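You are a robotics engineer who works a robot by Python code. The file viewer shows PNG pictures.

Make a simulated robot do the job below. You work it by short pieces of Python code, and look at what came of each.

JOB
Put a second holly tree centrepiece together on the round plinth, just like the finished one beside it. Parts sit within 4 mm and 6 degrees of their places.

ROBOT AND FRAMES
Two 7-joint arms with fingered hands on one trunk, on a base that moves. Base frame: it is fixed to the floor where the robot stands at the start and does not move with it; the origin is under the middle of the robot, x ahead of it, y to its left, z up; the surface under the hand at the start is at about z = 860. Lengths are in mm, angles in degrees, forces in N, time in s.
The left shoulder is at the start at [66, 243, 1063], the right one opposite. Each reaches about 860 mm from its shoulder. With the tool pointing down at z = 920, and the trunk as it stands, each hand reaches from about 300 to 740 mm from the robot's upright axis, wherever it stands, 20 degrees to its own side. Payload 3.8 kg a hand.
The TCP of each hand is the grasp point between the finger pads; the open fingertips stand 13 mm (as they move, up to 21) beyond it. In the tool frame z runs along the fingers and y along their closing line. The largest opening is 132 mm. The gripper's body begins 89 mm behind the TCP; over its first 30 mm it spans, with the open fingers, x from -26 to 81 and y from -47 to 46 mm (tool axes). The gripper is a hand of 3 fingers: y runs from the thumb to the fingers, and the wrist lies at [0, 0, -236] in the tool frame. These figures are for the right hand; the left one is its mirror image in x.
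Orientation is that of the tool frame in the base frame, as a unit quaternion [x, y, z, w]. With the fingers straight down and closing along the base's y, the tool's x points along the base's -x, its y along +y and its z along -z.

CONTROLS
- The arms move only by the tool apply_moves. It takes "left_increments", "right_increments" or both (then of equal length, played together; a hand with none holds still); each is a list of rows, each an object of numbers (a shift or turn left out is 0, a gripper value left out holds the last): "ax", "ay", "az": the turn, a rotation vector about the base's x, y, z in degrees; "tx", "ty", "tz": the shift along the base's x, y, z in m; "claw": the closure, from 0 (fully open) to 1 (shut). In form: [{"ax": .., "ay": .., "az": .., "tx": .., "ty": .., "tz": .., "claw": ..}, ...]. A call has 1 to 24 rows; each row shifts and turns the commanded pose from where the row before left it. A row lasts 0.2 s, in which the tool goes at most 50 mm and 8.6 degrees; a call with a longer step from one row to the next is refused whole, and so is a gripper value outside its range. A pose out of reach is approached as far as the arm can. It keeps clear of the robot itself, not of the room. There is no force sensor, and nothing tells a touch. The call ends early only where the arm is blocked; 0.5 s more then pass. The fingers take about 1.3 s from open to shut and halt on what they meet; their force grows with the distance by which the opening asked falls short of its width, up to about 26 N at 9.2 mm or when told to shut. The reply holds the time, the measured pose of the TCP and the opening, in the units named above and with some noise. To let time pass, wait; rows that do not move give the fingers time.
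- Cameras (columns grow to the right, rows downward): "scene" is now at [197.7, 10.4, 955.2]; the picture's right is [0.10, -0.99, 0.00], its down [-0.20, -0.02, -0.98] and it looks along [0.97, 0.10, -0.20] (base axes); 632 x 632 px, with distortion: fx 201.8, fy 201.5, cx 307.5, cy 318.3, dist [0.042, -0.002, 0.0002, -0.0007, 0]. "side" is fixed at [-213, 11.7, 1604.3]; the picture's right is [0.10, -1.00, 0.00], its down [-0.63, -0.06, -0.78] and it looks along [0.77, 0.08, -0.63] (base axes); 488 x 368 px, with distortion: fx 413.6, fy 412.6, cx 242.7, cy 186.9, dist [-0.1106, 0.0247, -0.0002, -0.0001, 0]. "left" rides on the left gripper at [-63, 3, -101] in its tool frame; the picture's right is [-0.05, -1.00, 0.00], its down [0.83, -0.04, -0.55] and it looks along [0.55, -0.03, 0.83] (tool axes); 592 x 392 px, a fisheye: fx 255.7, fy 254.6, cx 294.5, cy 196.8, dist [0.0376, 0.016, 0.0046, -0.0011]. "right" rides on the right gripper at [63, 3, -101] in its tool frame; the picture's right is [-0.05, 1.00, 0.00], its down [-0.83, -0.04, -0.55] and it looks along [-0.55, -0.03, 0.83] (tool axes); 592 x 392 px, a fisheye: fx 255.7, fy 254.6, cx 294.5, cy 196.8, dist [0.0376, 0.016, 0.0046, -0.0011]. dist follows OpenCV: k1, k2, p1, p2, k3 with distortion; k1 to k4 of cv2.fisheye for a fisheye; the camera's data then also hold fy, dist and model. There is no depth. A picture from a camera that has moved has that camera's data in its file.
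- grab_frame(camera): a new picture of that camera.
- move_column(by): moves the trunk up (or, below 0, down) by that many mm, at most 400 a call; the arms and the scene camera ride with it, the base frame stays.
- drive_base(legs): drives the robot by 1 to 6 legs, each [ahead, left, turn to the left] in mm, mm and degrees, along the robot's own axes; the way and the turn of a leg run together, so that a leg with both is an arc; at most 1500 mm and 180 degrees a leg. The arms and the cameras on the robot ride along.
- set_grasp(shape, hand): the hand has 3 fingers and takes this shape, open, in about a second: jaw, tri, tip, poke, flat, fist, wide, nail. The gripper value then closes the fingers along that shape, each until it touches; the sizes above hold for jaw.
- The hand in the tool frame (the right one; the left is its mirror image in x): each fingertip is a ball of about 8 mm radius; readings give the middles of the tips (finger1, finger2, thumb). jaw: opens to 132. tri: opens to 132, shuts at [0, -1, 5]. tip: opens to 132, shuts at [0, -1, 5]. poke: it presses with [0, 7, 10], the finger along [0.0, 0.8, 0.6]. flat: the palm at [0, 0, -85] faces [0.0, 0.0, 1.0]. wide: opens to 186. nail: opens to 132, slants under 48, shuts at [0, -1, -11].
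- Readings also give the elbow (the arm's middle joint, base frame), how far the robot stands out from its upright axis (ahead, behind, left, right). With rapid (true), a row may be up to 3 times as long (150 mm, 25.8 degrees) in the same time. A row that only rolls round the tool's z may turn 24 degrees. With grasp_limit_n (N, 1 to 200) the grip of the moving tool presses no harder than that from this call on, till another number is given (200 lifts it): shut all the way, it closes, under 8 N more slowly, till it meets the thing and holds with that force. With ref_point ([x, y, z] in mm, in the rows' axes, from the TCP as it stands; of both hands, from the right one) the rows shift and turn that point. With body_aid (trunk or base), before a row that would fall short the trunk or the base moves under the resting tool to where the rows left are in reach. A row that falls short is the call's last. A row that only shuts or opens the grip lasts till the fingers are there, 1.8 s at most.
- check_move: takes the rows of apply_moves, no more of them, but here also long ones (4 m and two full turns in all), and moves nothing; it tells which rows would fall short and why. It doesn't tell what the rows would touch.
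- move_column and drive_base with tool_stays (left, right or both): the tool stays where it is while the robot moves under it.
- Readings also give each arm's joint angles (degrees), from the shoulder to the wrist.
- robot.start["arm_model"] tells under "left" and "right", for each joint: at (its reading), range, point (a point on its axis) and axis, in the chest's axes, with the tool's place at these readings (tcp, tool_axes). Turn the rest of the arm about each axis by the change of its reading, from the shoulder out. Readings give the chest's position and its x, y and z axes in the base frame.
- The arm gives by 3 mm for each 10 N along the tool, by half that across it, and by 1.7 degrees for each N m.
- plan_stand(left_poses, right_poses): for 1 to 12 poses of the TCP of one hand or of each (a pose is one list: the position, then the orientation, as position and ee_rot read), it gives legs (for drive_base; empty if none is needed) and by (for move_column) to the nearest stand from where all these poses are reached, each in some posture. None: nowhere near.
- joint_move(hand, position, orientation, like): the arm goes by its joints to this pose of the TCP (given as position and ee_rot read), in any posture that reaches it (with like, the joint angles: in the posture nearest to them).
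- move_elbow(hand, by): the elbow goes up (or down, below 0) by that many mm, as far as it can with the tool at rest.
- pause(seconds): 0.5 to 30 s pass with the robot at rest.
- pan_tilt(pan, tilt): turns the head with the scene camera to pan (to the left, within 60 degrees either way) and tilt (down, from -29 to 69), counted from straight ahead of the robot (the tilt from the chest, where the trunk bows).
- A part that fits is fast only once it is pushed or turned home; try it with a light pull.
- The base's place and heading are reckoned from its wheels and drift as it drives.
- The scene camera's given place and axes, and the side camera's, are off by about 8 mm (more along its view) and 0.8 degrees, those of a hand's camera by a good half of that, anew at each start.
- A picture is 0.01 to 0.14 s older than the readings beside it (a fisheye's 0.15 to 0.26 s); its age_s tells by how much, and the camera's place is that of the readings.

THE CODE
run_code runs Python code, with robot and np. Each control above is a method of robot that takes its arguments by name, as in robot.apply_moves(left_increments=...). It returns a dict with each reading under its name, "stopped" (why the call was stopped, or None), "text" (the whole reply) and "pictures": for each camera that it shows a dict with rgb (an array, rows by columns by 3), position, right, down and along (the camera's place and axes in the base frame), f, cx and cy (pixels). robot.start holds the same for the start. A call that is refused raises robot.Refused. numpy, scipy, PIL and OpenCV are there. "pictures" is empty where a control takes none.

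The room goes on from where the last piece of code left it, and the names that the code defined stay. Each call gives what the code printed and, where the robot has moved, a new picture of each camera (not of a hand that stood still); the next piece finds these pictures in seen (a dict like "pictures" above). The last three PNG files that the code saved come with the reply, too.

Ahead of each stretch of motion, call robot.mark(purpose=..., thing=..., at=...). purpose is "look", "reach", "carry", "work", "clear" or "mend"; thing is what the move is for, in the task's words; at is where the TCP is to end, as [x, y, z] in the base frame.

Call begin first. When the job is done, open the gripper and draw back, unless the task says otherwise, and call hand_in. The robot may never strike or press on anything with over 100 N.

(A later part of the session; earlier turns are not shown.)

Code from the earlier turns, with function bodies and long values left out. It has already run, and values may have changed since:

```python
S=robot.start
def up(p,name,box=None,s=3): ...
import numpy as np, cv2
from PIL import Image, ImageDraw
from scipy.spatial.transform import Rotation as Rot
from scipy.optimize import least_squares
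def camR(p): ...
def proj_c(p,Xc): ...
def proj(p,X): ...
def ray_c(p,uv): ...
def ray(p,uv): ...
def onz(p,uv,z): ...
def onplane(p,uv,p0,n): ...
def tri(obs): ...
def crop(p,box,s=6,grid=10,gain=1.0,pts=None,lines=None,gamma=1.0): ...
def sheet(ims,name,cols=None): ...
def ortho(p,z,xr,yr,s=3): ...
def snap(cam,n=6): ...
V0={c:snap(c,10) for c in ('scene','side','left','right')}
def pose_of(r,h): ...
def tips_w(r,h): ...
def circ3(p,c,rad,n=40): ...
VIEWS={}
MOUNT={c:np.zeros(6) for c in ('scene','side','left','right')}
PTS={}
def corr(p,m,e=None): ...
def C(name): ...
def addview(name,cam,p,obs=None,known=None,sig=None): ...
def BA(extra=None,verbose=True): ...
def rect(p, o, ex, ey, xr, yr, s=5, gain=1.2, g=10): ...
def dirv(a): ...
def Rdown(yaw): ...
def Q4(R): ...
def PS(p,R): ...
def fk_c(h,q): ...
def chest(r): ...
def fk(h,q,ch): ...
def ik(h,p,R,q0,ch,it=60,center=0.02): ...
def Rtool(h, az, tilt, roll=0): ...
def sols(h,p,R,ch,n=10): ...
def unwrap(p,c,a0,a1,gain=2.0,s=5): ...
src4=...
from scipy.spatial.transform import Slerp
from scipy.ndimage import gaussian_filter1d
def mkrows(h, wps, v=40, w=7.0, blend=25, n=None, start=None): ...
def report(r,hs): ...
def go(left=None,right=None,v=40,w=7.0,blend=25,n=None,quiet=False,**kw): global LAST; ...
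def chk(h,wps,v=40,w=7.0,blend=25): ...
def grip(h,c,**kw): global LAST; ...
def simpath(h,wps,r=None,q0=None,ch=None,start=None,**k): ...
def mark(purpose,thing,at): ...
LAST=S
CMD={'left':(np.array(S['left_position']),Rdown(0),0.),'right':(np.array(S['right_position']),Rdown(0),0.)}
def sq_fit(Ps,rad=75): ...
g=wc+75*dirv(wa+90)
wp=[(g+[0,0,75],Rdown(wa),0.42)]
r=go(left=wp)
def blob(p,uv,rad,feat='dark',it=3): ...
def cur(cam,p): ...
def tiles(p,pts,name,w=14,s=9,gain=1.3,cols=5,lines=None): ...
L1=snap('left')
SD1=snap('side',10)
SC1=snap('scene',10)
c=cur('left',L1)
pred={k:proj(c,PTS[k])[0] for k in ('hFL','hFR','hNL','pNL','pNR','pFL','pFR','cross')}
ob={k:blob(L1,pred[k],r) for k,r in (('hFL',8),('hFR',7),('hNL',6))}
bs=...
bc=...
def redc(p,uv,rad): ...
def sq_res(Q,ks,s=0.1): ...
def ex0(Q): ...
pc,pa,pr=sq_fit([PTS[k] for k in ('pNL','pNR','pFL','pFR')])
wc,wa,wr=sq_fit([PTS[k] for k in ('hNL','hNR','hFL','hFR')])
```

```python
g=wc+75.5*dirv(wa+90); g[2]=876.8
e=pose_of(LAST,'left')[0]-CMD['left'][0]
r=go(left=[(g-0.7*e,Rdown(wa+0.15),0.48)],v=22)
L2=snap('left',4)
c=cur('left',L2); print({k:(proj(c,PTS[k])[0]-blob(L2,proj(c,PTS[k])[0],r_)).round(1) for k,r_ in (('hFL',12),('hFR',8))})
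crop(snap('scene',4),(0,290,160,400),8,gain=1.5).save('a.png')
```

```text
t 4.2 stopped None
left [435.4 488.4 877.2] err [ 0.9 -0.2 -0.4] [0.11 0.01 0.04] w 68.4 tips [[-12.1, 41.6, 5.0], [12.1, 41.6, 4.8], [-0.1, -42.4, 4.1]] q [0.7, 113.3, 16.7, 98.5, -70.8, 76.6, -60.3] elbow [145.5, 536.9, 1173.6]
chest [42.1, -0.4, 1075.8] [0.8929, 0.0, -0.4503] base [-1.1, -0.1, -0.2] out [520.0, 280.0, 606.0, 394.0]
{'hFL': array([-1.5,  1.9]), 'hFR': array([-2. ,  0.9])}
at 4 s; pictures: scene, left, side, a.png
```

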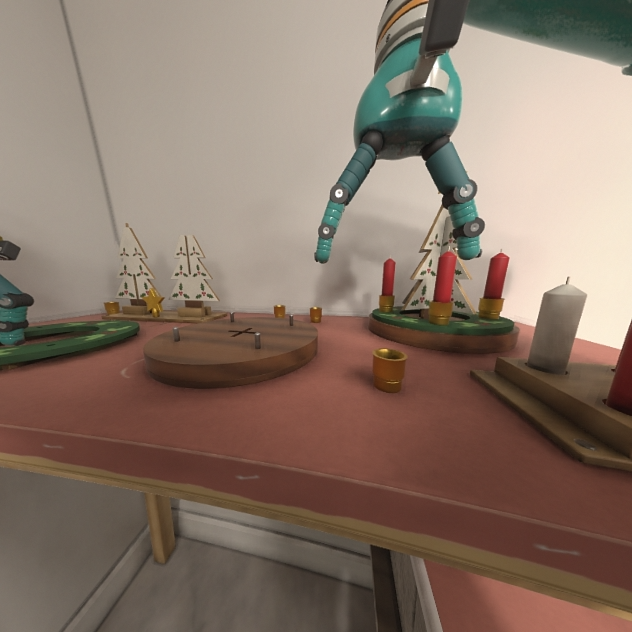

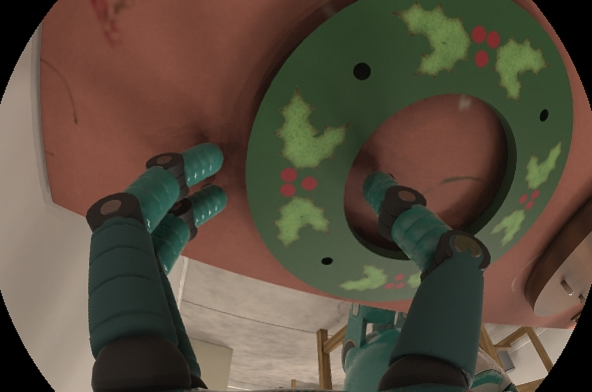

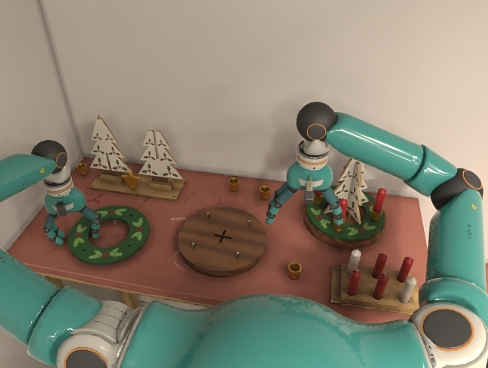

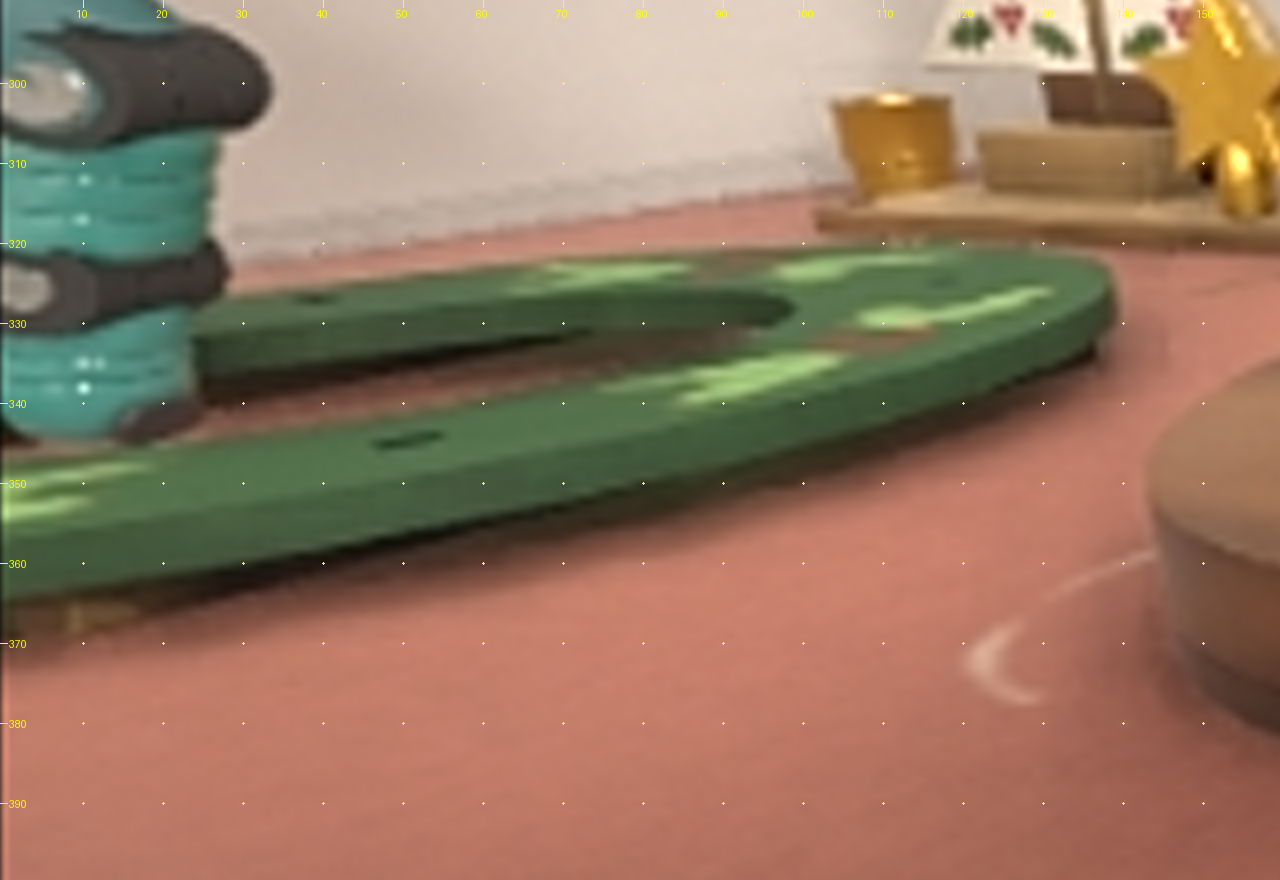

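```python
SC2=snap('scene',4); c=cur('scene',SC2); T=tips_w(LAST,'left'); print(T)
crop(SC2,(0,300,60,370),12,gain=1.5,lines=[circ3(c,t,8) for t in T]).save('a.png')
def Rz(a): return Rot.from_euler('z',a,degrees=True).as_matrix()
WM={}
for i,k in enumerate(('hFL','hNL','hNR','hFR')): WM[k]=75*dirv(45+90*i)
for i in range(4):
    for j,q in enumerate(([69,0,0],[79,4.5,0],[79,-4.5,0])): WM['b%d%d'%(i,j)]=Rz(90*i)@np.array(q,float)
def wreath_obs(p,c,Rw,tw,keys):
    ob={}
    for k in keys:
        X=Rw@WM[k]+tw; uv=proj(c,X)[0]; rad=255*3.5/np.linalg.norm(X-c['position'])
        ob[k]=blob(p,uv,rad*1.25+1,'dark') if k[0]=='h' else blob2(p,uv,c,X,Rw)
    return ob
def blob2(p,uv,c,X,Rw,r=4.3):
    # red blob centroid inside the projected disc
    im=p['rgb']; F=(im[...,0]-im[...,1])/(im.sum(2)+30); uv0=np.array(uv); uv=np.array(uv)
    J=np.stack([proj(c,X+Rw[:,0])[0]-uv0,proj(c,X+Rw[:,1])[0]-uv0],1); Ji=np.linalg.inv(J)
    for _ in range(5):
        ys,xs=np.mgrid[max(int(uv[1])-16,0):int(uv[1])+17,max(int(uv[0])-16,0):min(int(uv[0])+17,F.shape[1])]
        d=np.linalg.norm(np.stack([xs-uv[0],ys-uv[1]],-1)@Ji.T,axis=-1); f=F[ys,xs]
        pk=np.percentile(f[d<r],90); w=np.clip((f+0.12)/(pk+0.12)-0.35,0,0.4)*(d<r)
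        uv=np.array([(w*xs).sum(),(w*ys).sum()])/w.sum()
    return (float(uv[0]),float(uv[1]))
o1=wreath_obs(L1,C('left1'),Rz(wa),wc,['hFL','hFR','hNL','b00','b01','b02','b10','b11','b12','b20','b21','b22','b30','b31','b32'])
for k,uv in o1.items(): print(k,(Rz(-wa)@(onz(C('left1'),uv,wc[2])[0]-wc)).round(2))
o2=wreath_obs(L2,cur('left',L2),Rz(wa),wc,['hFL','hFR','hNL','b00','b01','b02','b10','b11','b12','b20','b21','b22','b30','b31','b32'])
for k,uv in o2.items(): print(k,(Rz(-wa)@(onz(cur('left',L2),uv,wc[2])[0]-wc)).round(2))
crop(L2,(230,0,592,310),4,20,pts=list(o2.values())).save('b.png')
```

```text
[[436.62864844 531.71638382 872.28560119]
 [413.20919142 525.61954421 872.47945519]
 [446.17710464 447.40088343 873.01592831]]
hFL [53.03 53.01  0.  ]
hFR [ 52.98 -52.98   0.  ]
hNL [-53.02  53.08   0.  ]
b00 [69.07 -0.09  0.  ]
b01 [78.85  3.95  0.  ]
b02 [78.89 -3.98  0.  ]
b10 [ 0.12 69.19  0.  ]
b11 [-3.96 78.99  0.  ]
b12 [ 4.03 78.95  0.  ]
b20 [-69.07   0.05   0.  ]
b21 [-79.1  -3.9   0. ]
b22 [-78.98   4.07   0.  ]
b30 [ -0.07 -69.1    0.  ]
b31 [  4.   -78.94   0.  ]
b32 [ -3.93 -78.9    0.  ]
hFL [53.85 52.51  0.  ]
hFR [ 53.81 -54.43   0.  ]
hNL [-53.16  52.59   0.  ]
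b00 [70.06 -1.04  0.  ]
b01 [79.9   3.15  0.  ]
b02 [79.92 -4.97  0.  ]
b10 [ 0.54 68.76  0.  ]
b11 [-3.6  78.63  0.  ]
b12 [ 4.53 78.66  0.  ]
b20 [-69.39  -0.94   0.  ]
b21 [-79.39  -4.8    0.  ]
b22 [-79.16   3.25   0.  ]
b30 [  0.25 -70.82   0.  ]
b31 [  4.41 -80.7    0.  ]
b32 [ -3.69 -80.67   0.  ]
at 4 s; pictures: a.png, b.png
```

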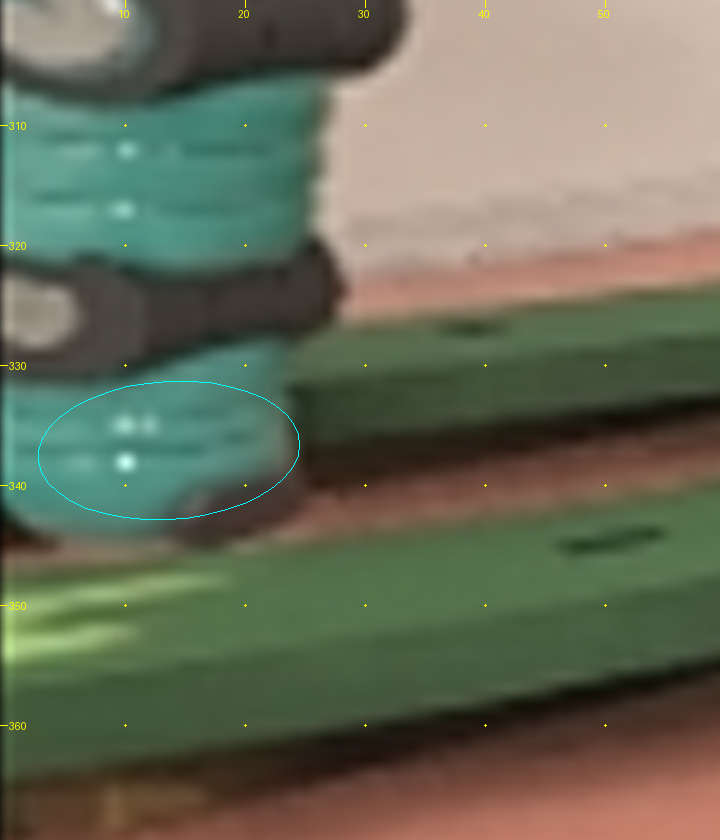

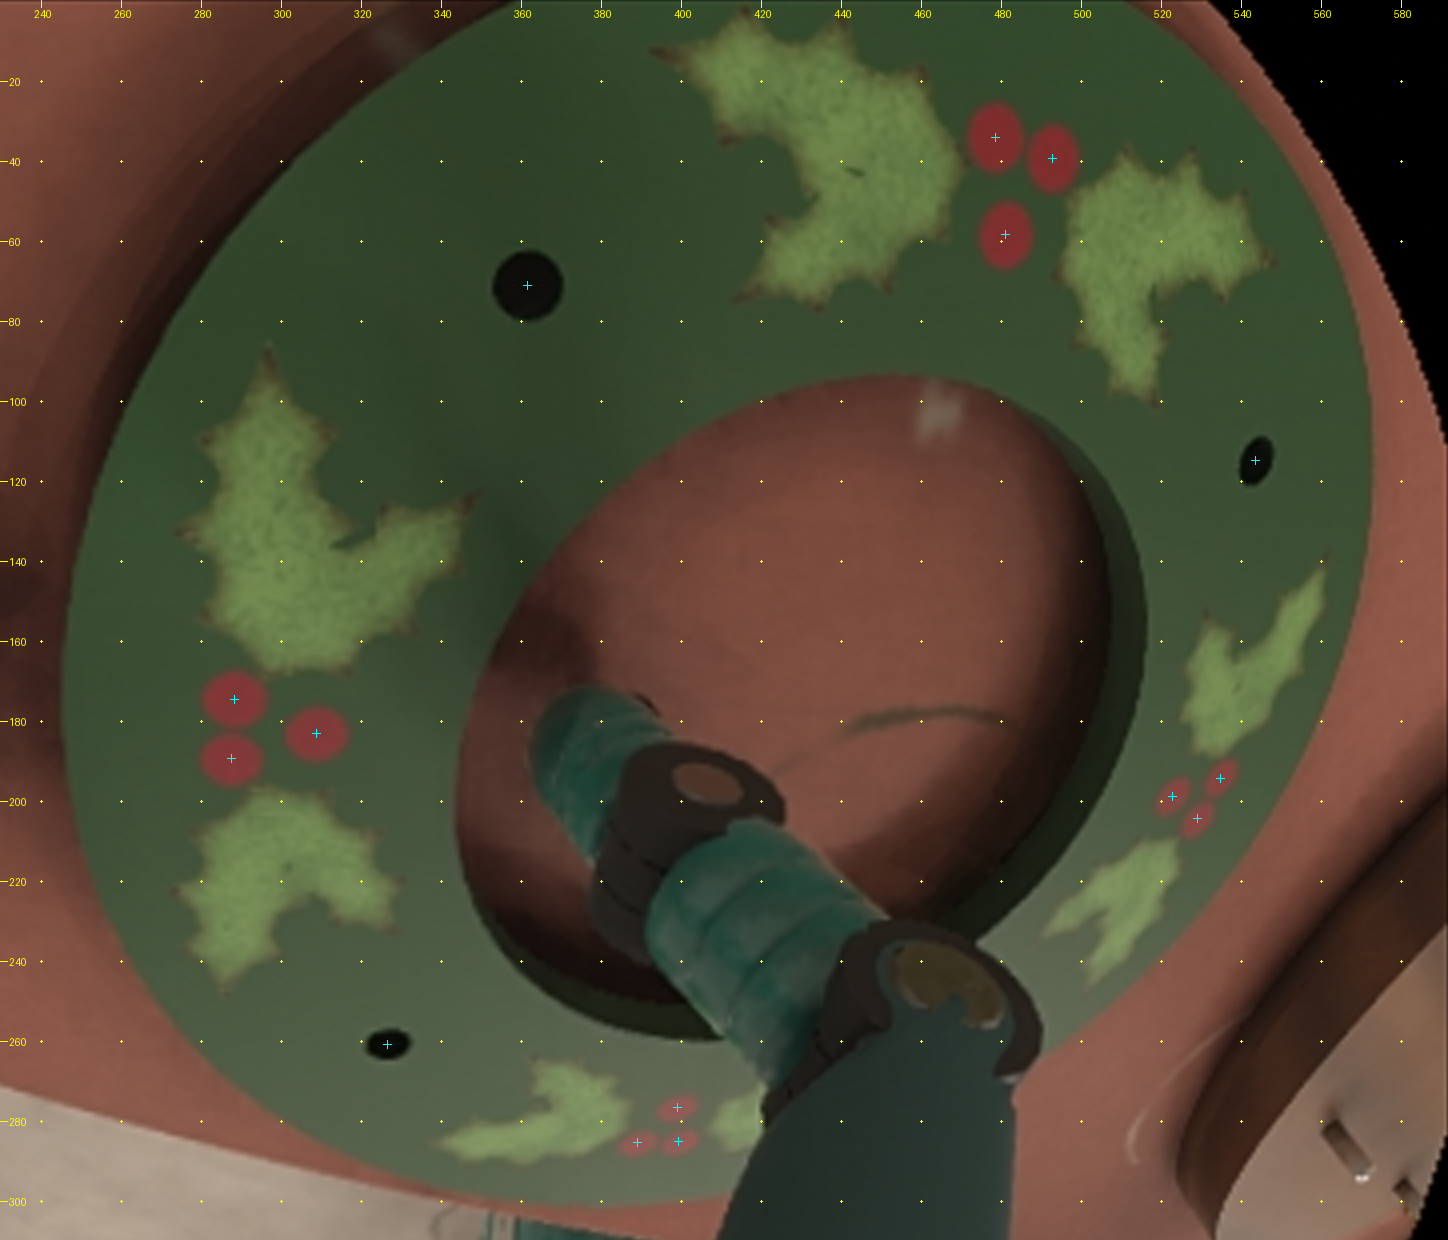

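```python
for i in range(4):
    for j,q in enumerate(([69,0,0],[79,4,0],[79,-4,0])): WM['b%d%d'%(i,j)]=Rz(90*i)@np.array(q,float)
WK=list(o2)
def fitpose(views,model,R0,t0,prior=None):
    # views: list of (camera,obs)
    def f(x):
        R=Rot.from_rotvec(np.radians(x[3:])).as_matrix()@R0; r=[]
        for c,ob in views:
            ks=list(ob); sg=np.array([ob[k][2] if len(ob[k])>2 else 0.3 for k in ks])
            r.append(((proj(c,np.array([model[k] for k in ks])@R.T+t0+x[:3])-np.array([ob[k][:2] for k in ks]))/sg[:,None]).ravel())
        if prior is not None: r.append(x/np.array(prior))
        return np.concatenate(r)
    s=least_squares(f,np.zeros(6),loss='soft_l1',f_scale=2)
    sd=np.sqrt(np.diag(np.linalg.pinv(s.jac.T@s.jac)))
    return Rot.from_rotvec(np.radians(s.x[3:])).as_matrix()@R0,t0+s.x[:3],np.sqrt(np.mean(s.fun**2)),sd
def eul(R): return Rot.from_matrix(R).as_euler('xyz',degrees=True).round(2)
c=cur('left',L2); R_,t_,rms,sd=fitpose([(c,o2)],WM,Rz(wa),wc); print('before',eul(R_),t_.round(2),rms,sd.round(2))
r=grip('left',1.0)
L3=snap('left',4); c=cur('left',L3); o3=wreath_obs(L3,c,R_,t_,WK); R_,t_,rms,sd=fitpose([(c,o3)],WM,R_,t_); print('closed',eul(R_),t_.round(2),rms)
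```

```text
before [-0.07  0.04 14.36] [454.13 414.55 876.07] 0.43907181704318304 [0.05 0.06 0.08 0.08 0.09 0.05]
t 6.0 stopped None
left [435.5 488.6 877.1] err [ 1.  -0.  -0.5] [0.21 0.14 0.04] w 41.4 tips [[-12.2, 28.0, 4.8], [12.6, 27.9, 4.8], [0.4, -28.8, 3.7]] q [0.7, 113.3, 16.7, 98.5, -70.8, 76.5, -60.2] elbow [144.9, 535.9, 1174.2]
chest [42.1, -0.3, 1075.8] [0.8928, 0.0, -0.4504] base [-1.1, -0.1, -0.2] out [520.0, 280.0, 606.0, 394.0]
closed [-0.05 -0.07 13.59] [452.76 415.69 877.03] 1.2204422662886785
at 6 s; pictures: scene, left, side
```

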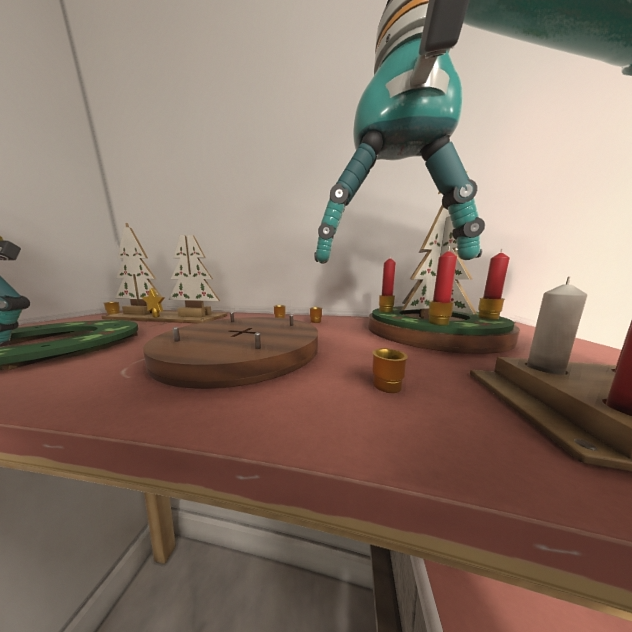

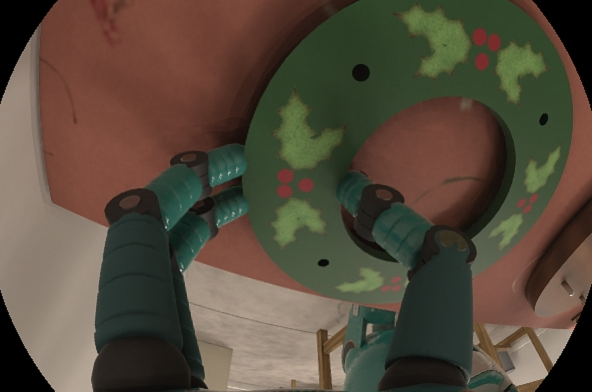

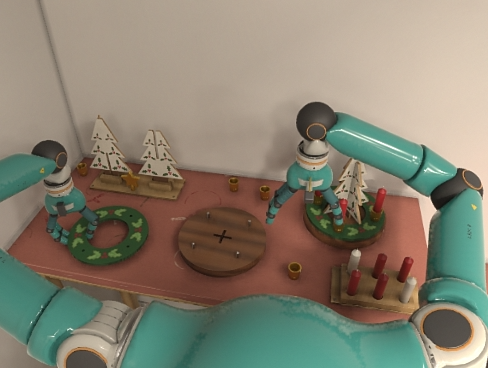

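```python
WK=[k for k in WK if k not in ('b20','b22')]
pL,RL=pose_of(LAST,'left'); Rin=RL.T@R_; tin=RL.T@(t_-pL)
mark('carry','wreath',pc+75*dirv(pa+90)+[0,0,-6])
r=go(left=[(CMD['left'][0]+[0,-6,46],None,None)],v=15)
pL,RL=pose_of(LAST,'left')
L4=snap('left',4); c=cur('left',L4); R_,t_=RL@Rin,pL+RL@tin
for _ in range(2):
    o4=wreath_obs(L4,c,R_,t_,WK); R_,t_,rms,sd=fitpose([(c,o4)],WM,R_,t_); print('lifted',eul(R_),t_.round(2),rms)
crop(L4,(160,0,592,310),3.4,20,pts=list(o4.values())).save('b.png')
```

```text
t 7.6 stopped None
left [434.1 481.4 923.4] err [-0.4 -1.2 -0.2] [0.23 0.03 0.16] w 41.4 tips [[-12.2, 28.0, 4.8], [12.6, 27.9, 4.8], [0.4, -28.8, 3.7]] q [6.5, 111.5, 20.4, 97.7, -71.3, 86.2, -58.9] elbow [138.7, 538.2, 1169.1]
chest [42.1, -0.3, 1075.8] [0.8928, 0.0, -0.4504] base [-1.1, -0.1, -0.2] out [520.0, 280.0, 609.0, 394.0]
lifted [-0.15 -0.11 13.58] [452.58 409.77 923.41] 2.6930519788940894
lifted [-0.14 -0.16 13.58] [452.57 409.78 923.38] 2.695334045528605
at 8 s; pictures: scene, left, side, b.png
```

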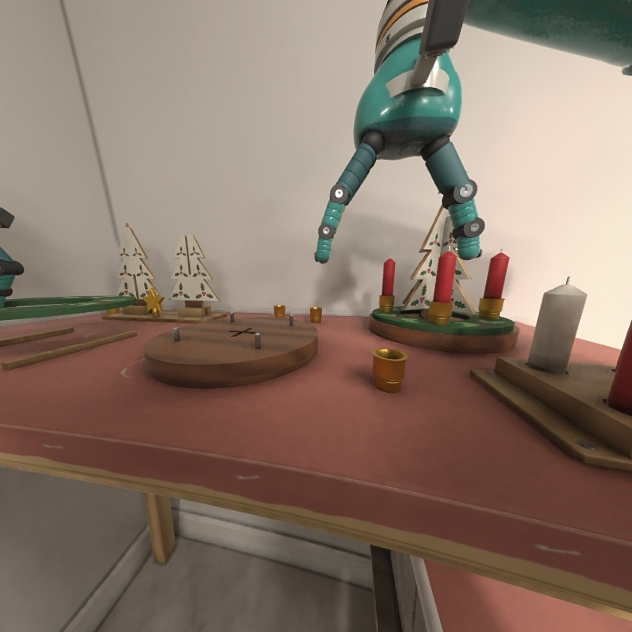

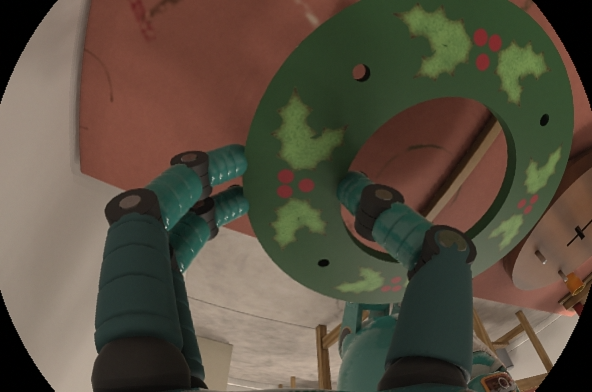

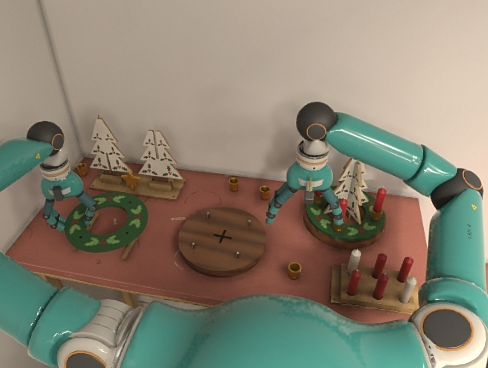

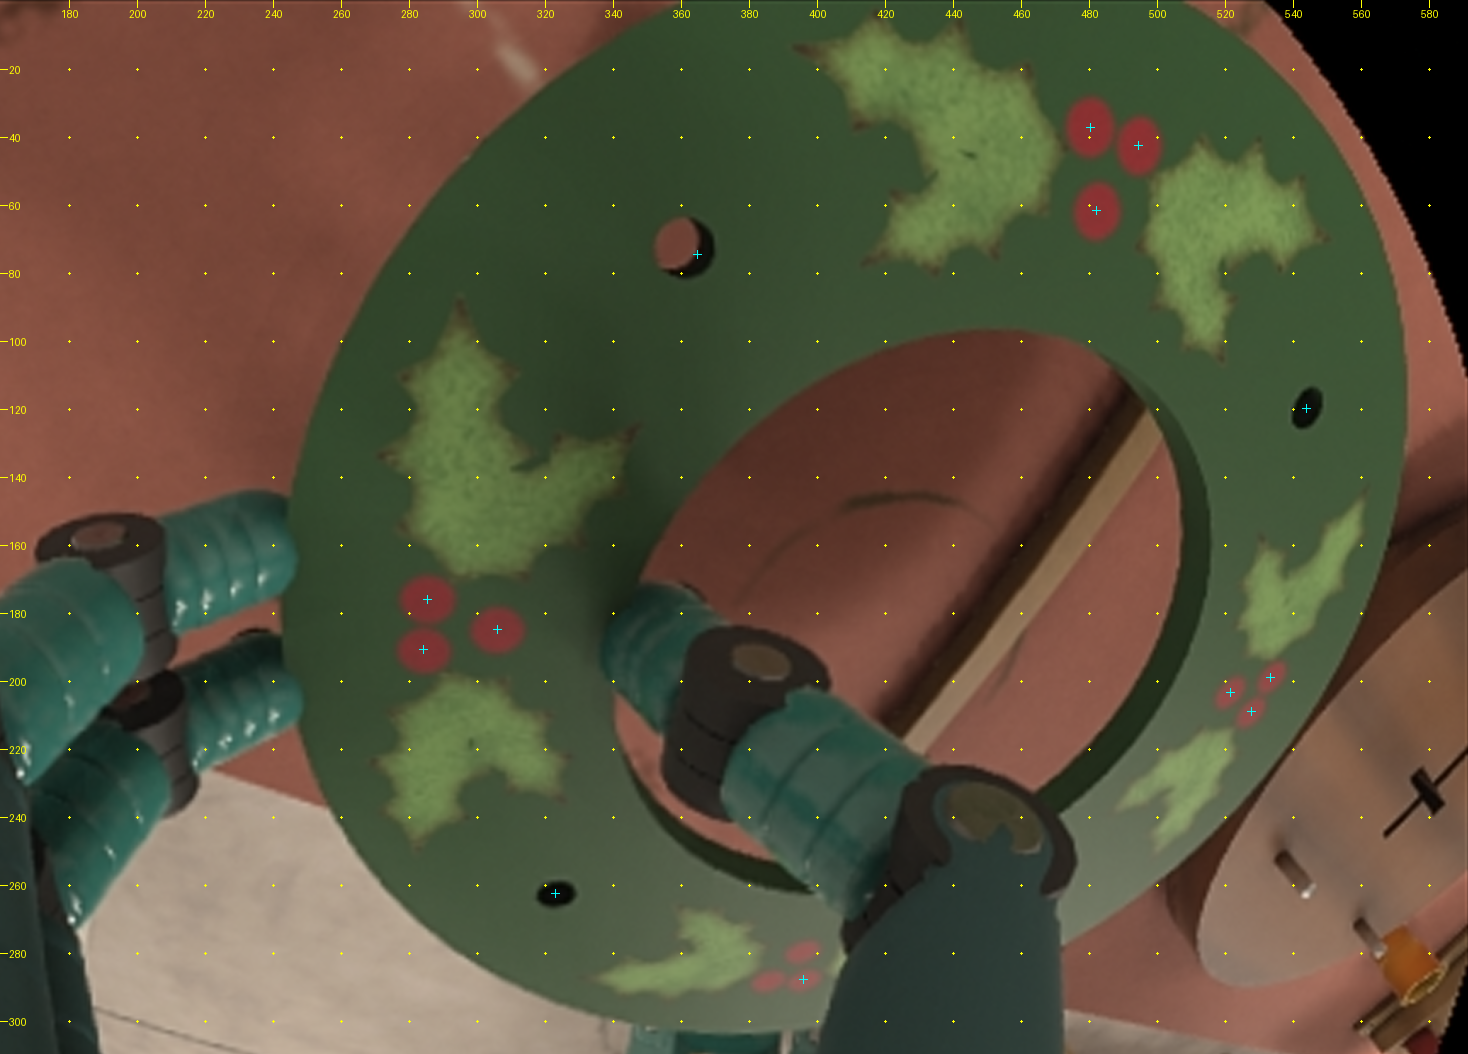

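```python
WK=[k for k in WM if k not in ('hFL','hNR')]
o4=wreath_obs(L4,c,R_,t_,WK); R_,t_,rms,sd=fitpose([(c,o4)],WM,R_,t_); print('lifted',eul(R_),t_.round(2),rms)
# wreath pose in the camera frame (rigid while held)
def rel_cam(c,R,t): Rc=camR(c); return Rc.T@R,Rc.T@(t-c['position'])
Wc=rel_cam(c,R_,t_)
def delta_move(h,Rnow,tnow,Rgoal,tgoal):
    dR=Rgoal@Rnow.T; p,R,_=CMD[h]
    return tgoal+dR@(p-tnow),dR@R
p,R=delta_move('left',R_,t_,Rz(pa),np.r_[pc[:2],916])
print(p,eul(R))
wp=[(CMD['left'][0]*0.3+p*0.7+[0,0,5],Slerp([0,1],Rot.from_matrix([CMD['left'][1],R]))(0.75).as_matrix(),None),(p,R,None)]
chk('left',wp,v=32)
r=go(left=wp,v=32,blend=60)
L5=snap('left',4); SC5=snap('scene',6); R5=snap('right',6); c=cur('left',L5)
R_,t_=camR(c)@Wc[0],c['position']+camR(c)@Wc[1]
o5=wreath_obs(L5,c,R_,t_,WK); R_,t_,rms,sd=fitpose([(c,o5)],WM,R_,t_); print('hover',eul(R_),t_.round(2),rms, 'goal',pc,pa)
crop(L5,(230,0,592,310),4,20,pts=proj(c,[PTS[k] for k in ('pFL','pNL','pFR','pNR','cross')]),gain=1.4).save('a.png')
crop(SC5,(135,280,335,390),7.5,gain=1.4).save('b.png')
crop(R5,(380,20,592,240),6,gain=1.4).save('c.png')
```

```text
lifted [-0.17 -0.13 13.58] [452.6  409.87 923.43] 0.4512263088645117
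[472.76021996 205.23282054 916.36136183] [179.83  -0.13 171.45]
11 every row is in reach
left fingertips at the last pose, as now bent (base frame): [[489.0, 231.0, 912.0], [465.0, 234.0, 912.0], [469.0, 176.0, 913.0]]
t 10.3 stopped None
left [473.6 203.7 917.6] err [ 0.8 -1.5  1.2] [-0.19 -0.1   0.17] w 41.4 tips [[-12.2, 28.0, 4.8], [12.6, 27.9, 4.8], [0.4, -28.8, 3.7]] q [-29.7, 146.6, 59.0, 103.3, -60.1, 70.5, -47.6] elbow [272.6, 408.6, 1237.8]
chest [41.1, 0.3, 1074.7] [0.8936, 0.0, -0.4488] base [-1.1, -0.1, -0.2] out [562.0, 280.0, 488.0, 394.0]
hover [-0.32 -0.1  -9.71] [461.6  130.62 917.09] 0.5190765677616036 goal [460.87078717 131.18228149 899.01317047] -9.509558885461843
at 10 s; pictures: scene, left, side, a.png, b.png, c.png
```

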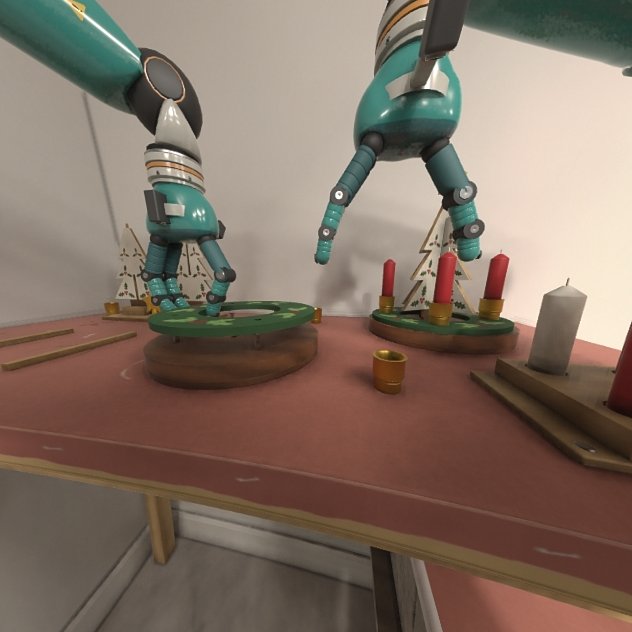

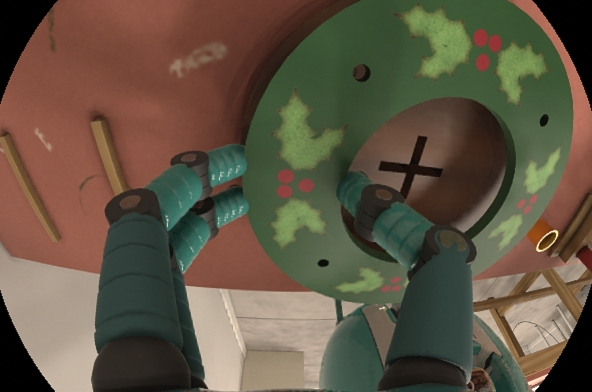

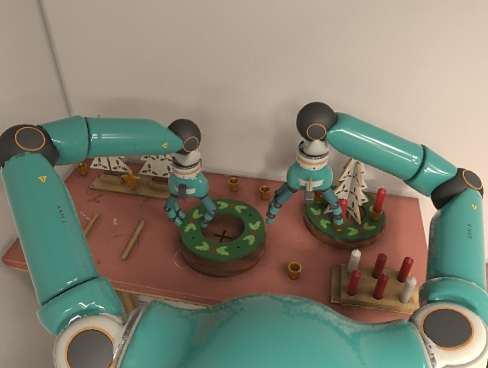

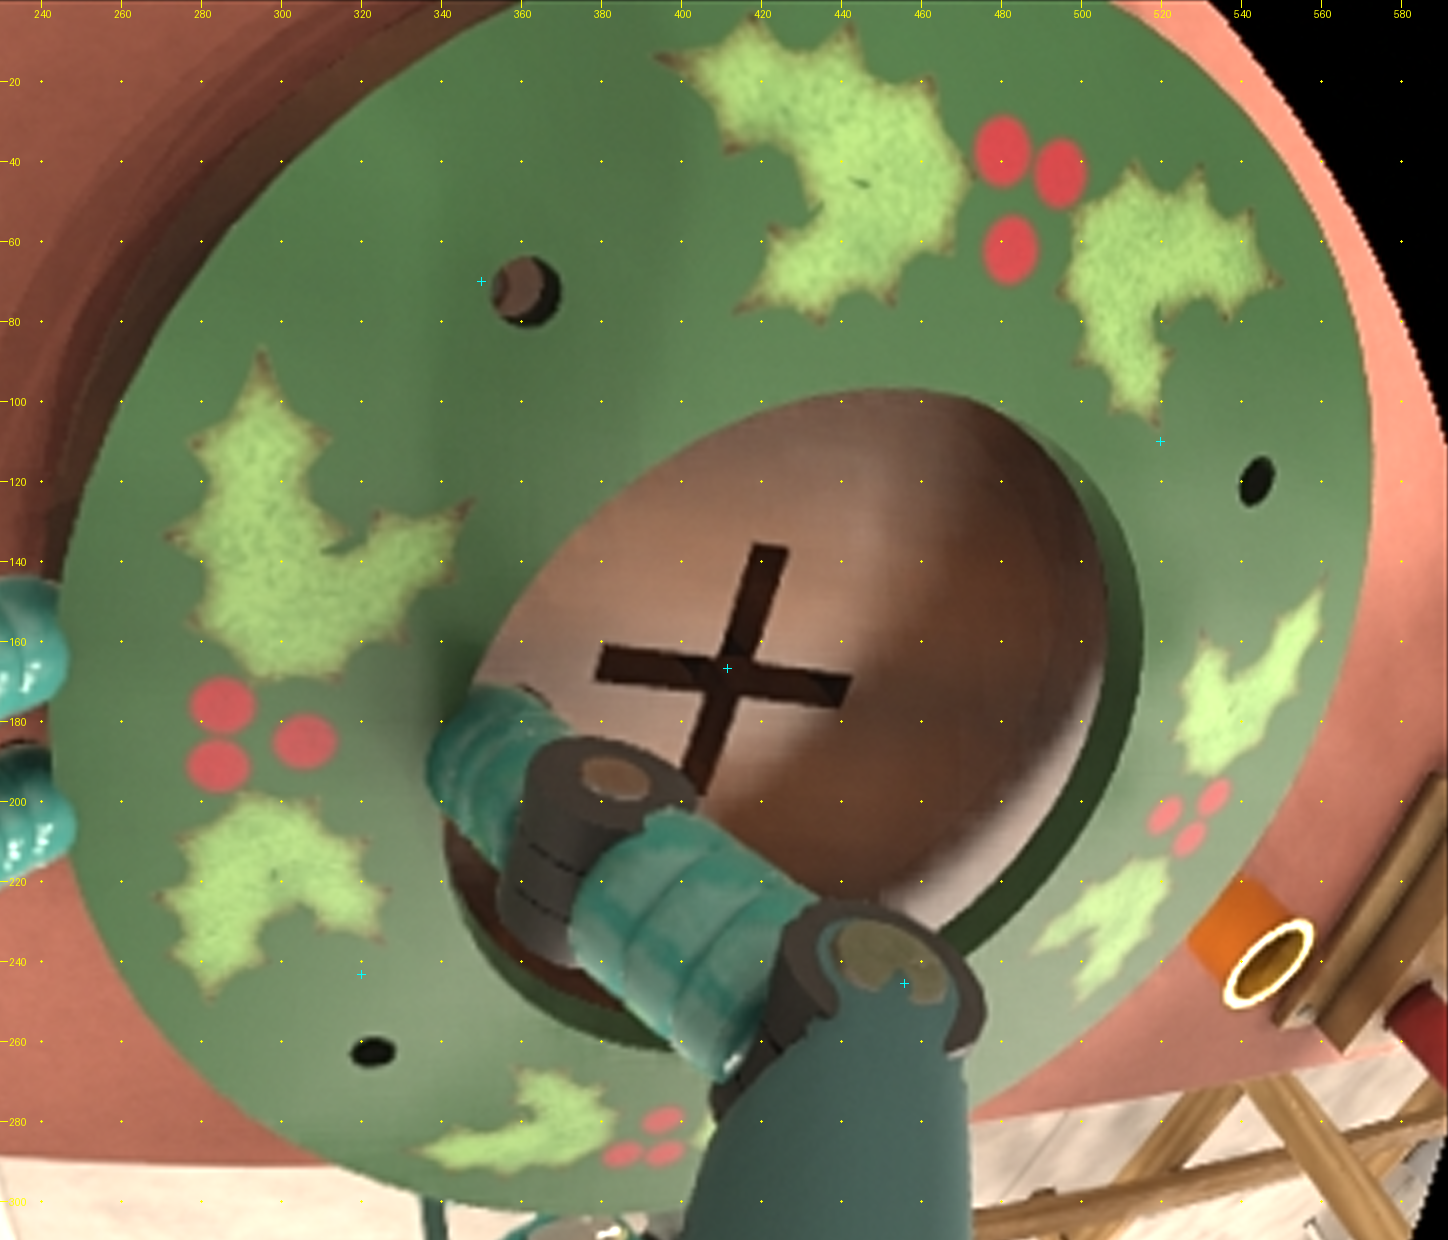

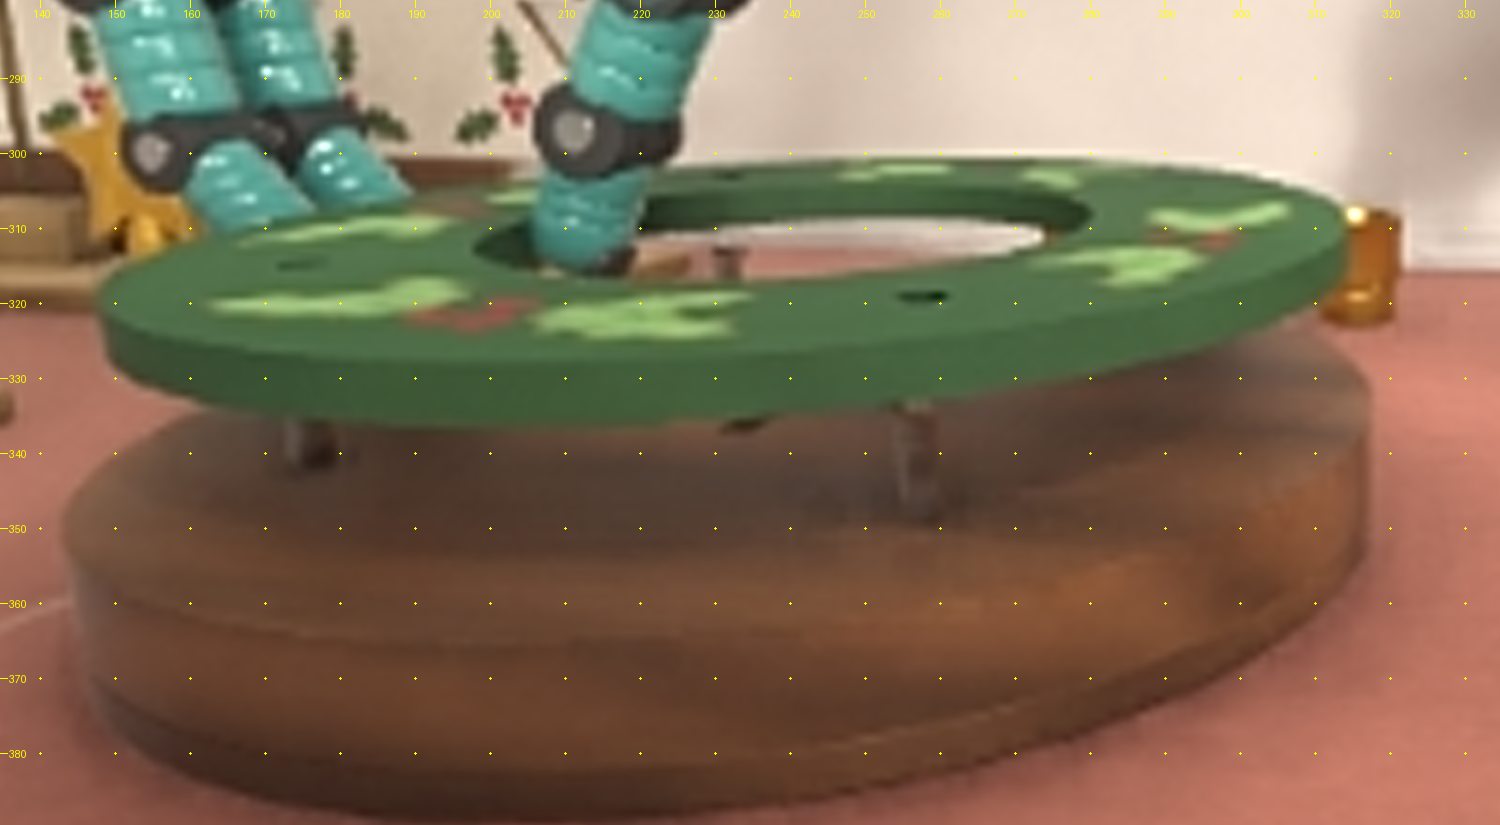

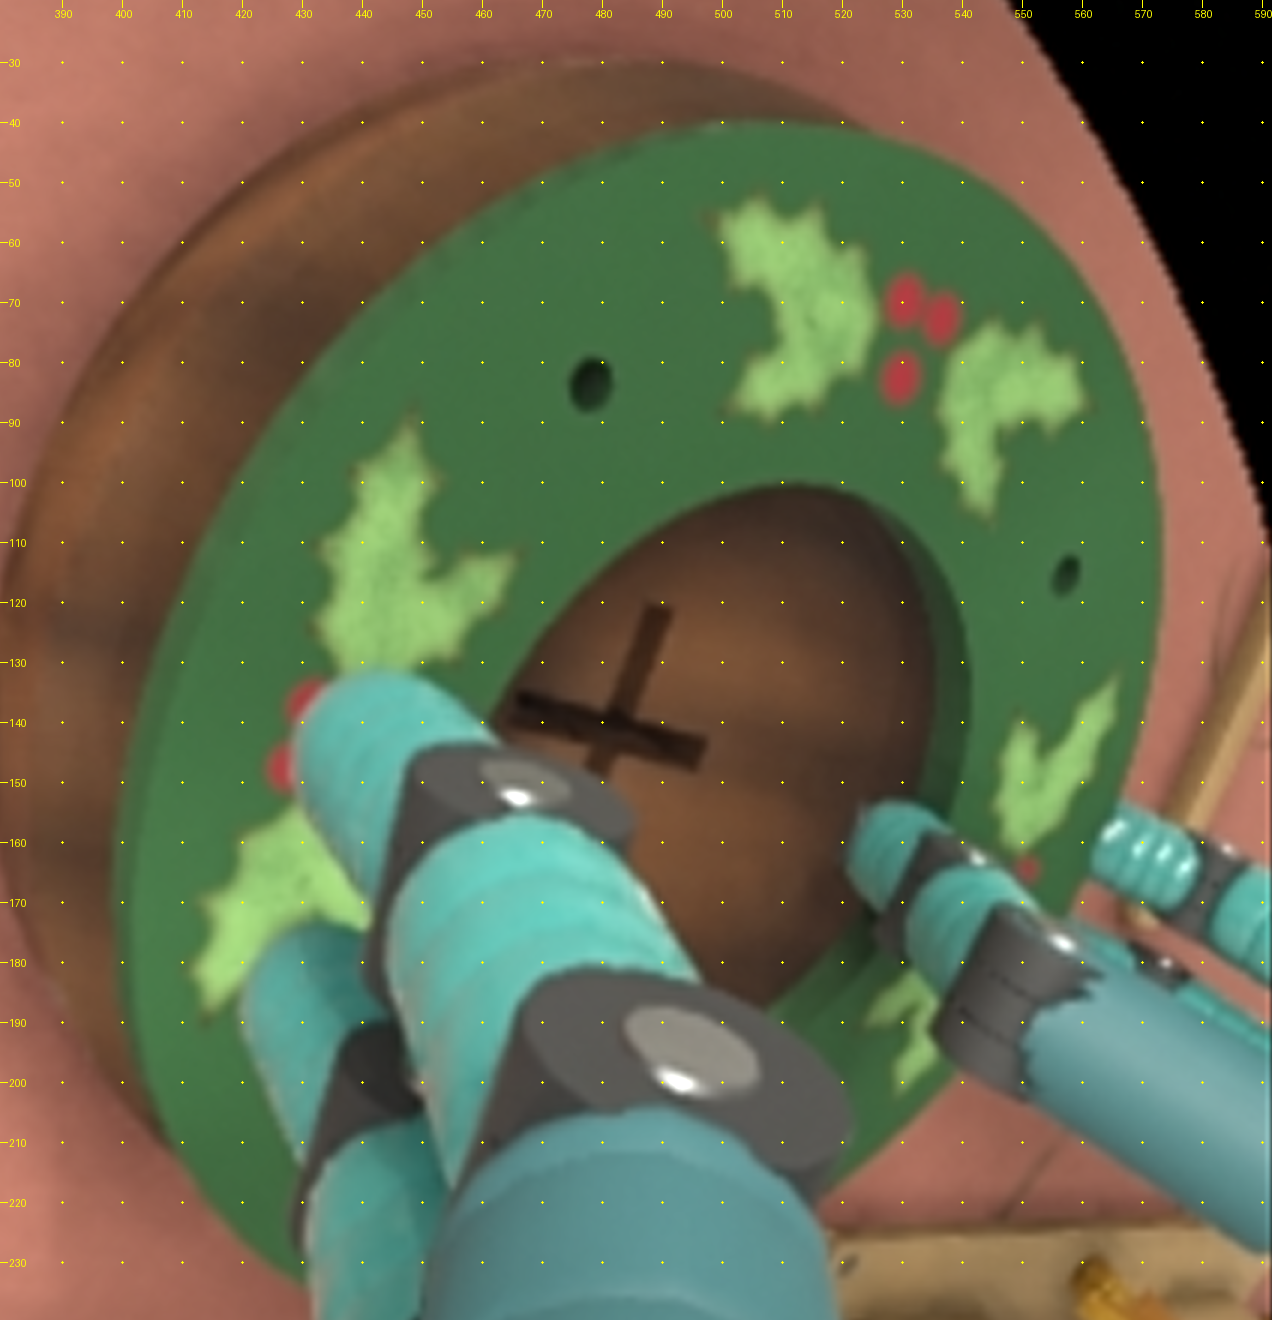

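```python
src5=r'''
from scipy.ndimage import map_coordinates
def edge_meas(p,c,X,T,search=3.0,minmag=6):
    uv=proj(c,X); t=proj(c,X+0.2*T)-uv; t/=np.linalg.norm(t,axis=1)[:,None]+1e-9; n=np.stack([-t[:,1],t[:,0]],1)
    s=np.arange(-search-1.5,search+1.51,0.25); im=p['rgb']; prof=0
    for o in (-1,0,1):
        Q=uv[:,None,:]+s[None,:,None]*n[:,None,:]+o*0.7*t[:,None,:]
        prof=prof+np.stack([map_coordinates(im[...,k].astype(np.float32),[Q[...,1],Q[...,0]],order=1,mode='nearest') for k in range(3)],-1)/3
    g=np.linalg.norm(gaussian_filter1d(prof,2.0,axis=1,order=1),axis=-1)*4
    out=[];ok=[]
    for i in range(len(X)):
        gi=g[i]; j=6+np.argmax(gi[6:-6]*(1-0.25*np.abs(s[6:-6])/search))
        good=gi[j]>minmag and 6<j<len(s)-7 and 2<uv[i,0]<im.shape[1]-3 and 2<uv[i,1]<im.shape[0]-3
        w=np.clip(gi[j-5:j+6]-0.55*gi[j],0,None); out.append(uv[i]+n[i]*(w@s[j-5:j+6])/(w.sum()+1e-9)); ok.append(good)
    return np.array(out),n,np.array(ok)
def seg(a,b,n=6,m=0.12):
    a=np.array(a,float);b=np.array(b,float); s=np.linspace(m,1-m,n)[:,None]; T=(b-a)/np.linalg.norm(b-a)
    return a+(b-a)*s,np.tile(T,(n,1))
def arc(c,r,a0=0,a1=360,n=24):
    a=np.radians(np.linspace(a0,a1,n,endpoint=(a1-a0)<360)); return np.array(c)+r*np.stack([np.cos(a),np.sin(a),0*a],1),np.stack([-np.sin(a),np.cos(a),0*a],1)
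def cat(*L): return np.concatenate([l[0] for l in L]),np.concatenate([l[1] for l in L])
def xf(E,R,t): return E[0]@R.T+t,E[1]@R.T
def cam_d(c,e):
    q=dict(c); R=cv2.Rodrigues(np.radians(e[3:6]))[0]@camR(c); q['position']=np.array(c['position'])+e[:3]; q['right'],q['down'],q['along']=R.T; return q
def solve(views,R0=None,t0=None,prior=(20,20,20,10,10,10),iters=3,search=3.0,draw=None,model=None):
    # views: dicts p,c,sig(cam prior),sp[(X,uv,sig)],se(edges, world),op{k:uv} on model,oe(edges, object frame) or callable(c,R,t)
    nv=len(views); x=np.zeros(6+6*nv); R0=np.eye(3) if R0 is None else R0; t0=np.zeros(3) if t0 is None else np.array(t0,float)
    def un(x): return cv2.Rodrigues(np.radians(x[3:6]))[0]@R0,t0+x[:3],[cam_d(v['c'],x[6+6*i:12+6*i]) for i,v in enumerate(views)]
    for it in range(iters):
        R,t,cs=un(x); M=[]; sr=search if it==0 else max(1.5,search/(1+it))
        for v,c in zip(views,cs):
            m={}
            for key in ('se','oe'):
                E=v.get(key)
                if E is None: continue
                if callable(E): E=E(c,R,t)
                W=E if key=='se' else xf(E,R,t)
                uv,n,ok=edge_meas(v['p'],c,W[0],W[1],sr,v.get('minmag',6))
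                if v.get('mask') is not None: ok&=v['mask'](uv)
                m[key]=(E[0][ok],uv[ok],n[ok])
            M.append(m)
        def f(x,parts=False):
            R,t,cs=un(x); r=[x[:6]/np.array(prior)]; info=[]
            for i,(v,c,m) in enumerate(zip(views,cs,M)):
                s=v.get('sig',(0.6,0.12)); e=x[6+6*i:12+6*i]; r+=[e[:3]/s[0],e[3:]/s[1]]; d={}
                if v.get('sp'): d['sp']=((proj(c,np.array([a[0] for a in v['sp']]))-np.array([a[1][:2] for a in v['sp']]))/np.array([a[2] for a in v['sp']])[:,None]).ravel()
                if v.get('op'):
                    ks=list(v['op']); d['op']=((proj(c,np.array([model[k] for k in ks])@R.T+t)-np.array([v['op'][k][:2] for k in ks]))/np.array([v['op'][k][2] if len(v['op'][k])>2 else 0.3 for k in ks])[:,None]).ravel()
                for key,(X,uv,n) in m.items():
                    if len(X): d[key]=((proj(c,X if key=='se' else X@R.T+t)-uv)*n).sum(1)/v.get('es',0.45)
                r+=list(d.values()); info.append({k:(len(a),round(float(np.median(np.abs(a))),2)) for k,a in d.items()})
            return info if parts else np.concatenate(r)
        s=least_squares(f,x,loss='cauchy' if it else 'soft_l1',f_scale=1.5,max_nfev=30); x=s.x
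    R,t,cs=un(x); sd=np.sqrt(np.diag(np.linalg.pinv(s.jac.T@s.jac)))
    print('obj',t.round(2),eul(R),'+-',sd[:6].round(2))
    for i,inf in enumerate(f(x,True)): print('  view',i,x[6+6*i:12+6*i].round(2),inf)
    if draw:
        ims=[]
        for v,c,m in zip(views,cs,M):
            pts=[proj(c,X if key=='se' else X@R.T+t) for key,(X,uv,n) in m.items() if len(X)]
            if v.get('op'): pts.append(proj(c,np.array([model[k] for k in v['op']])@R.T+t))
            if v.get('sp'): pts.append(proj(c,np.array([a[0] for a in v['sp']])))
            if not pts: continue
            pts=np.concatenate(pts); b=v.get('box') or np.r_[pts.min(0)-12,pts.max(0)+12].astype(int); sc=min(740/(b[2]-b[0]),740/(b[3]-b[1]),12)
            I=crop(v['p'],b,sc,0,gain=v.get('gain',1.3)); D=ImageDraw.Draw(I)
            for u,w in pts:
                X_,Y_=(u-int(b[0]))*sc+(sc-1)/2,(w-int(b[1]))*sc+(sc-1)/2; D.ellipse([X_-1,Y_-1,X_+1,Y_+1],fill=(0,255,255))
            ims.append(I)
        sheet(ims,draw,2 if len(ims)>1 else 1)
    return R,t,cs
'''
open('fit.py','w').write(src5); exec(src5)
ZP=883.2
def crossE(hl=22.4,hw=3.35,arms=(0,1,2,3)):
    L=[]
    for i in arms:
        R=Rz(90*i)
        L+=[xf(e,R,0) for e in (seg([hw,hw,0],[hl,hw,0],4,0.2),seg([hw,-hw,0],[hl,-hw,0],4,0.2),seg([hl,-hw,0],[hl,hw,0],2,0.35))]
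    return xf(cat(*L),Rz(pa),np.r_[pc[:2],ZP])
PC=np.r_[pc[:2],ZP]
cS=cur('scene',SC5); cR=C('right0'); cL=cur('left',L5)
print(R5['position'],V0['right']['position'],SC5['position'])
oR=wreath_obs(R5,cR,R_,t_,['hNR','hNL','b20','b21','b22'])
oS={'hNR':blob(SC5,(257.5,319),4),'hNL':blob(SC5,(175,314.8),4)}
print(oS)
vs=[dict(p=L5,c=cL,op=o5,se=crossE(arms=(0,1,3)),sig=(1.5,0.25)),
    dict(p=R5,c=cR,op=oR,se=cat(crossE(arms=(1,2)),arc(PC,105,170,215,10)),sig=(0.3,0.1)),
    dict(p=SC5,c=cS,op=oS,se=arc(PC,105,135,250,24),sp=[(PTS['cup1'],(389.7,354.8),0.5)],oe=arc([0,0,0],99,140,250,20),sig=(0.7,0.15))]
R_,t_,cs=solve(vs,R_,t_,model=WM,draw='a.png'); print(pc,pa)
```

```text
[ 372.6  -48.6 1085.7] [ 372.4  -48.7 1086. ] [198.   10.4 956.4]
{'hNR': (257.61349703160494, 319.0879293590001), 'hNL': (174.83889318255777, 314.79704459005075)}
obj [462.13 130.05 915.24] [-0.11 -0.09 -9.44] +- [0.11 0.16 0.24 0.14 0.18 0.16]
  view 0 [ 0.14 -0.56 -1.56  0.2  -0.04  0.28] {'op': (28, 0.34), 'se': (30, 0.46)}
  view 1 [ 0.01  0.06 -0.07 -0.03  0.03 -0.  ] {'op': (10, 0.61), 'se': (27, 0.3)}
  view 2 [ 0.37 -0.08 -0.33  0.13  0.05 -0.05] {'sp': (2, 0.36), 'op': (4, 0.32), 'se': (10, 0.52), 'oe': (18, 0.18)}
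[460.87078717 131.18228149 899.01317047] -9.509558885461843
at 10 s; pictures: a.png
```

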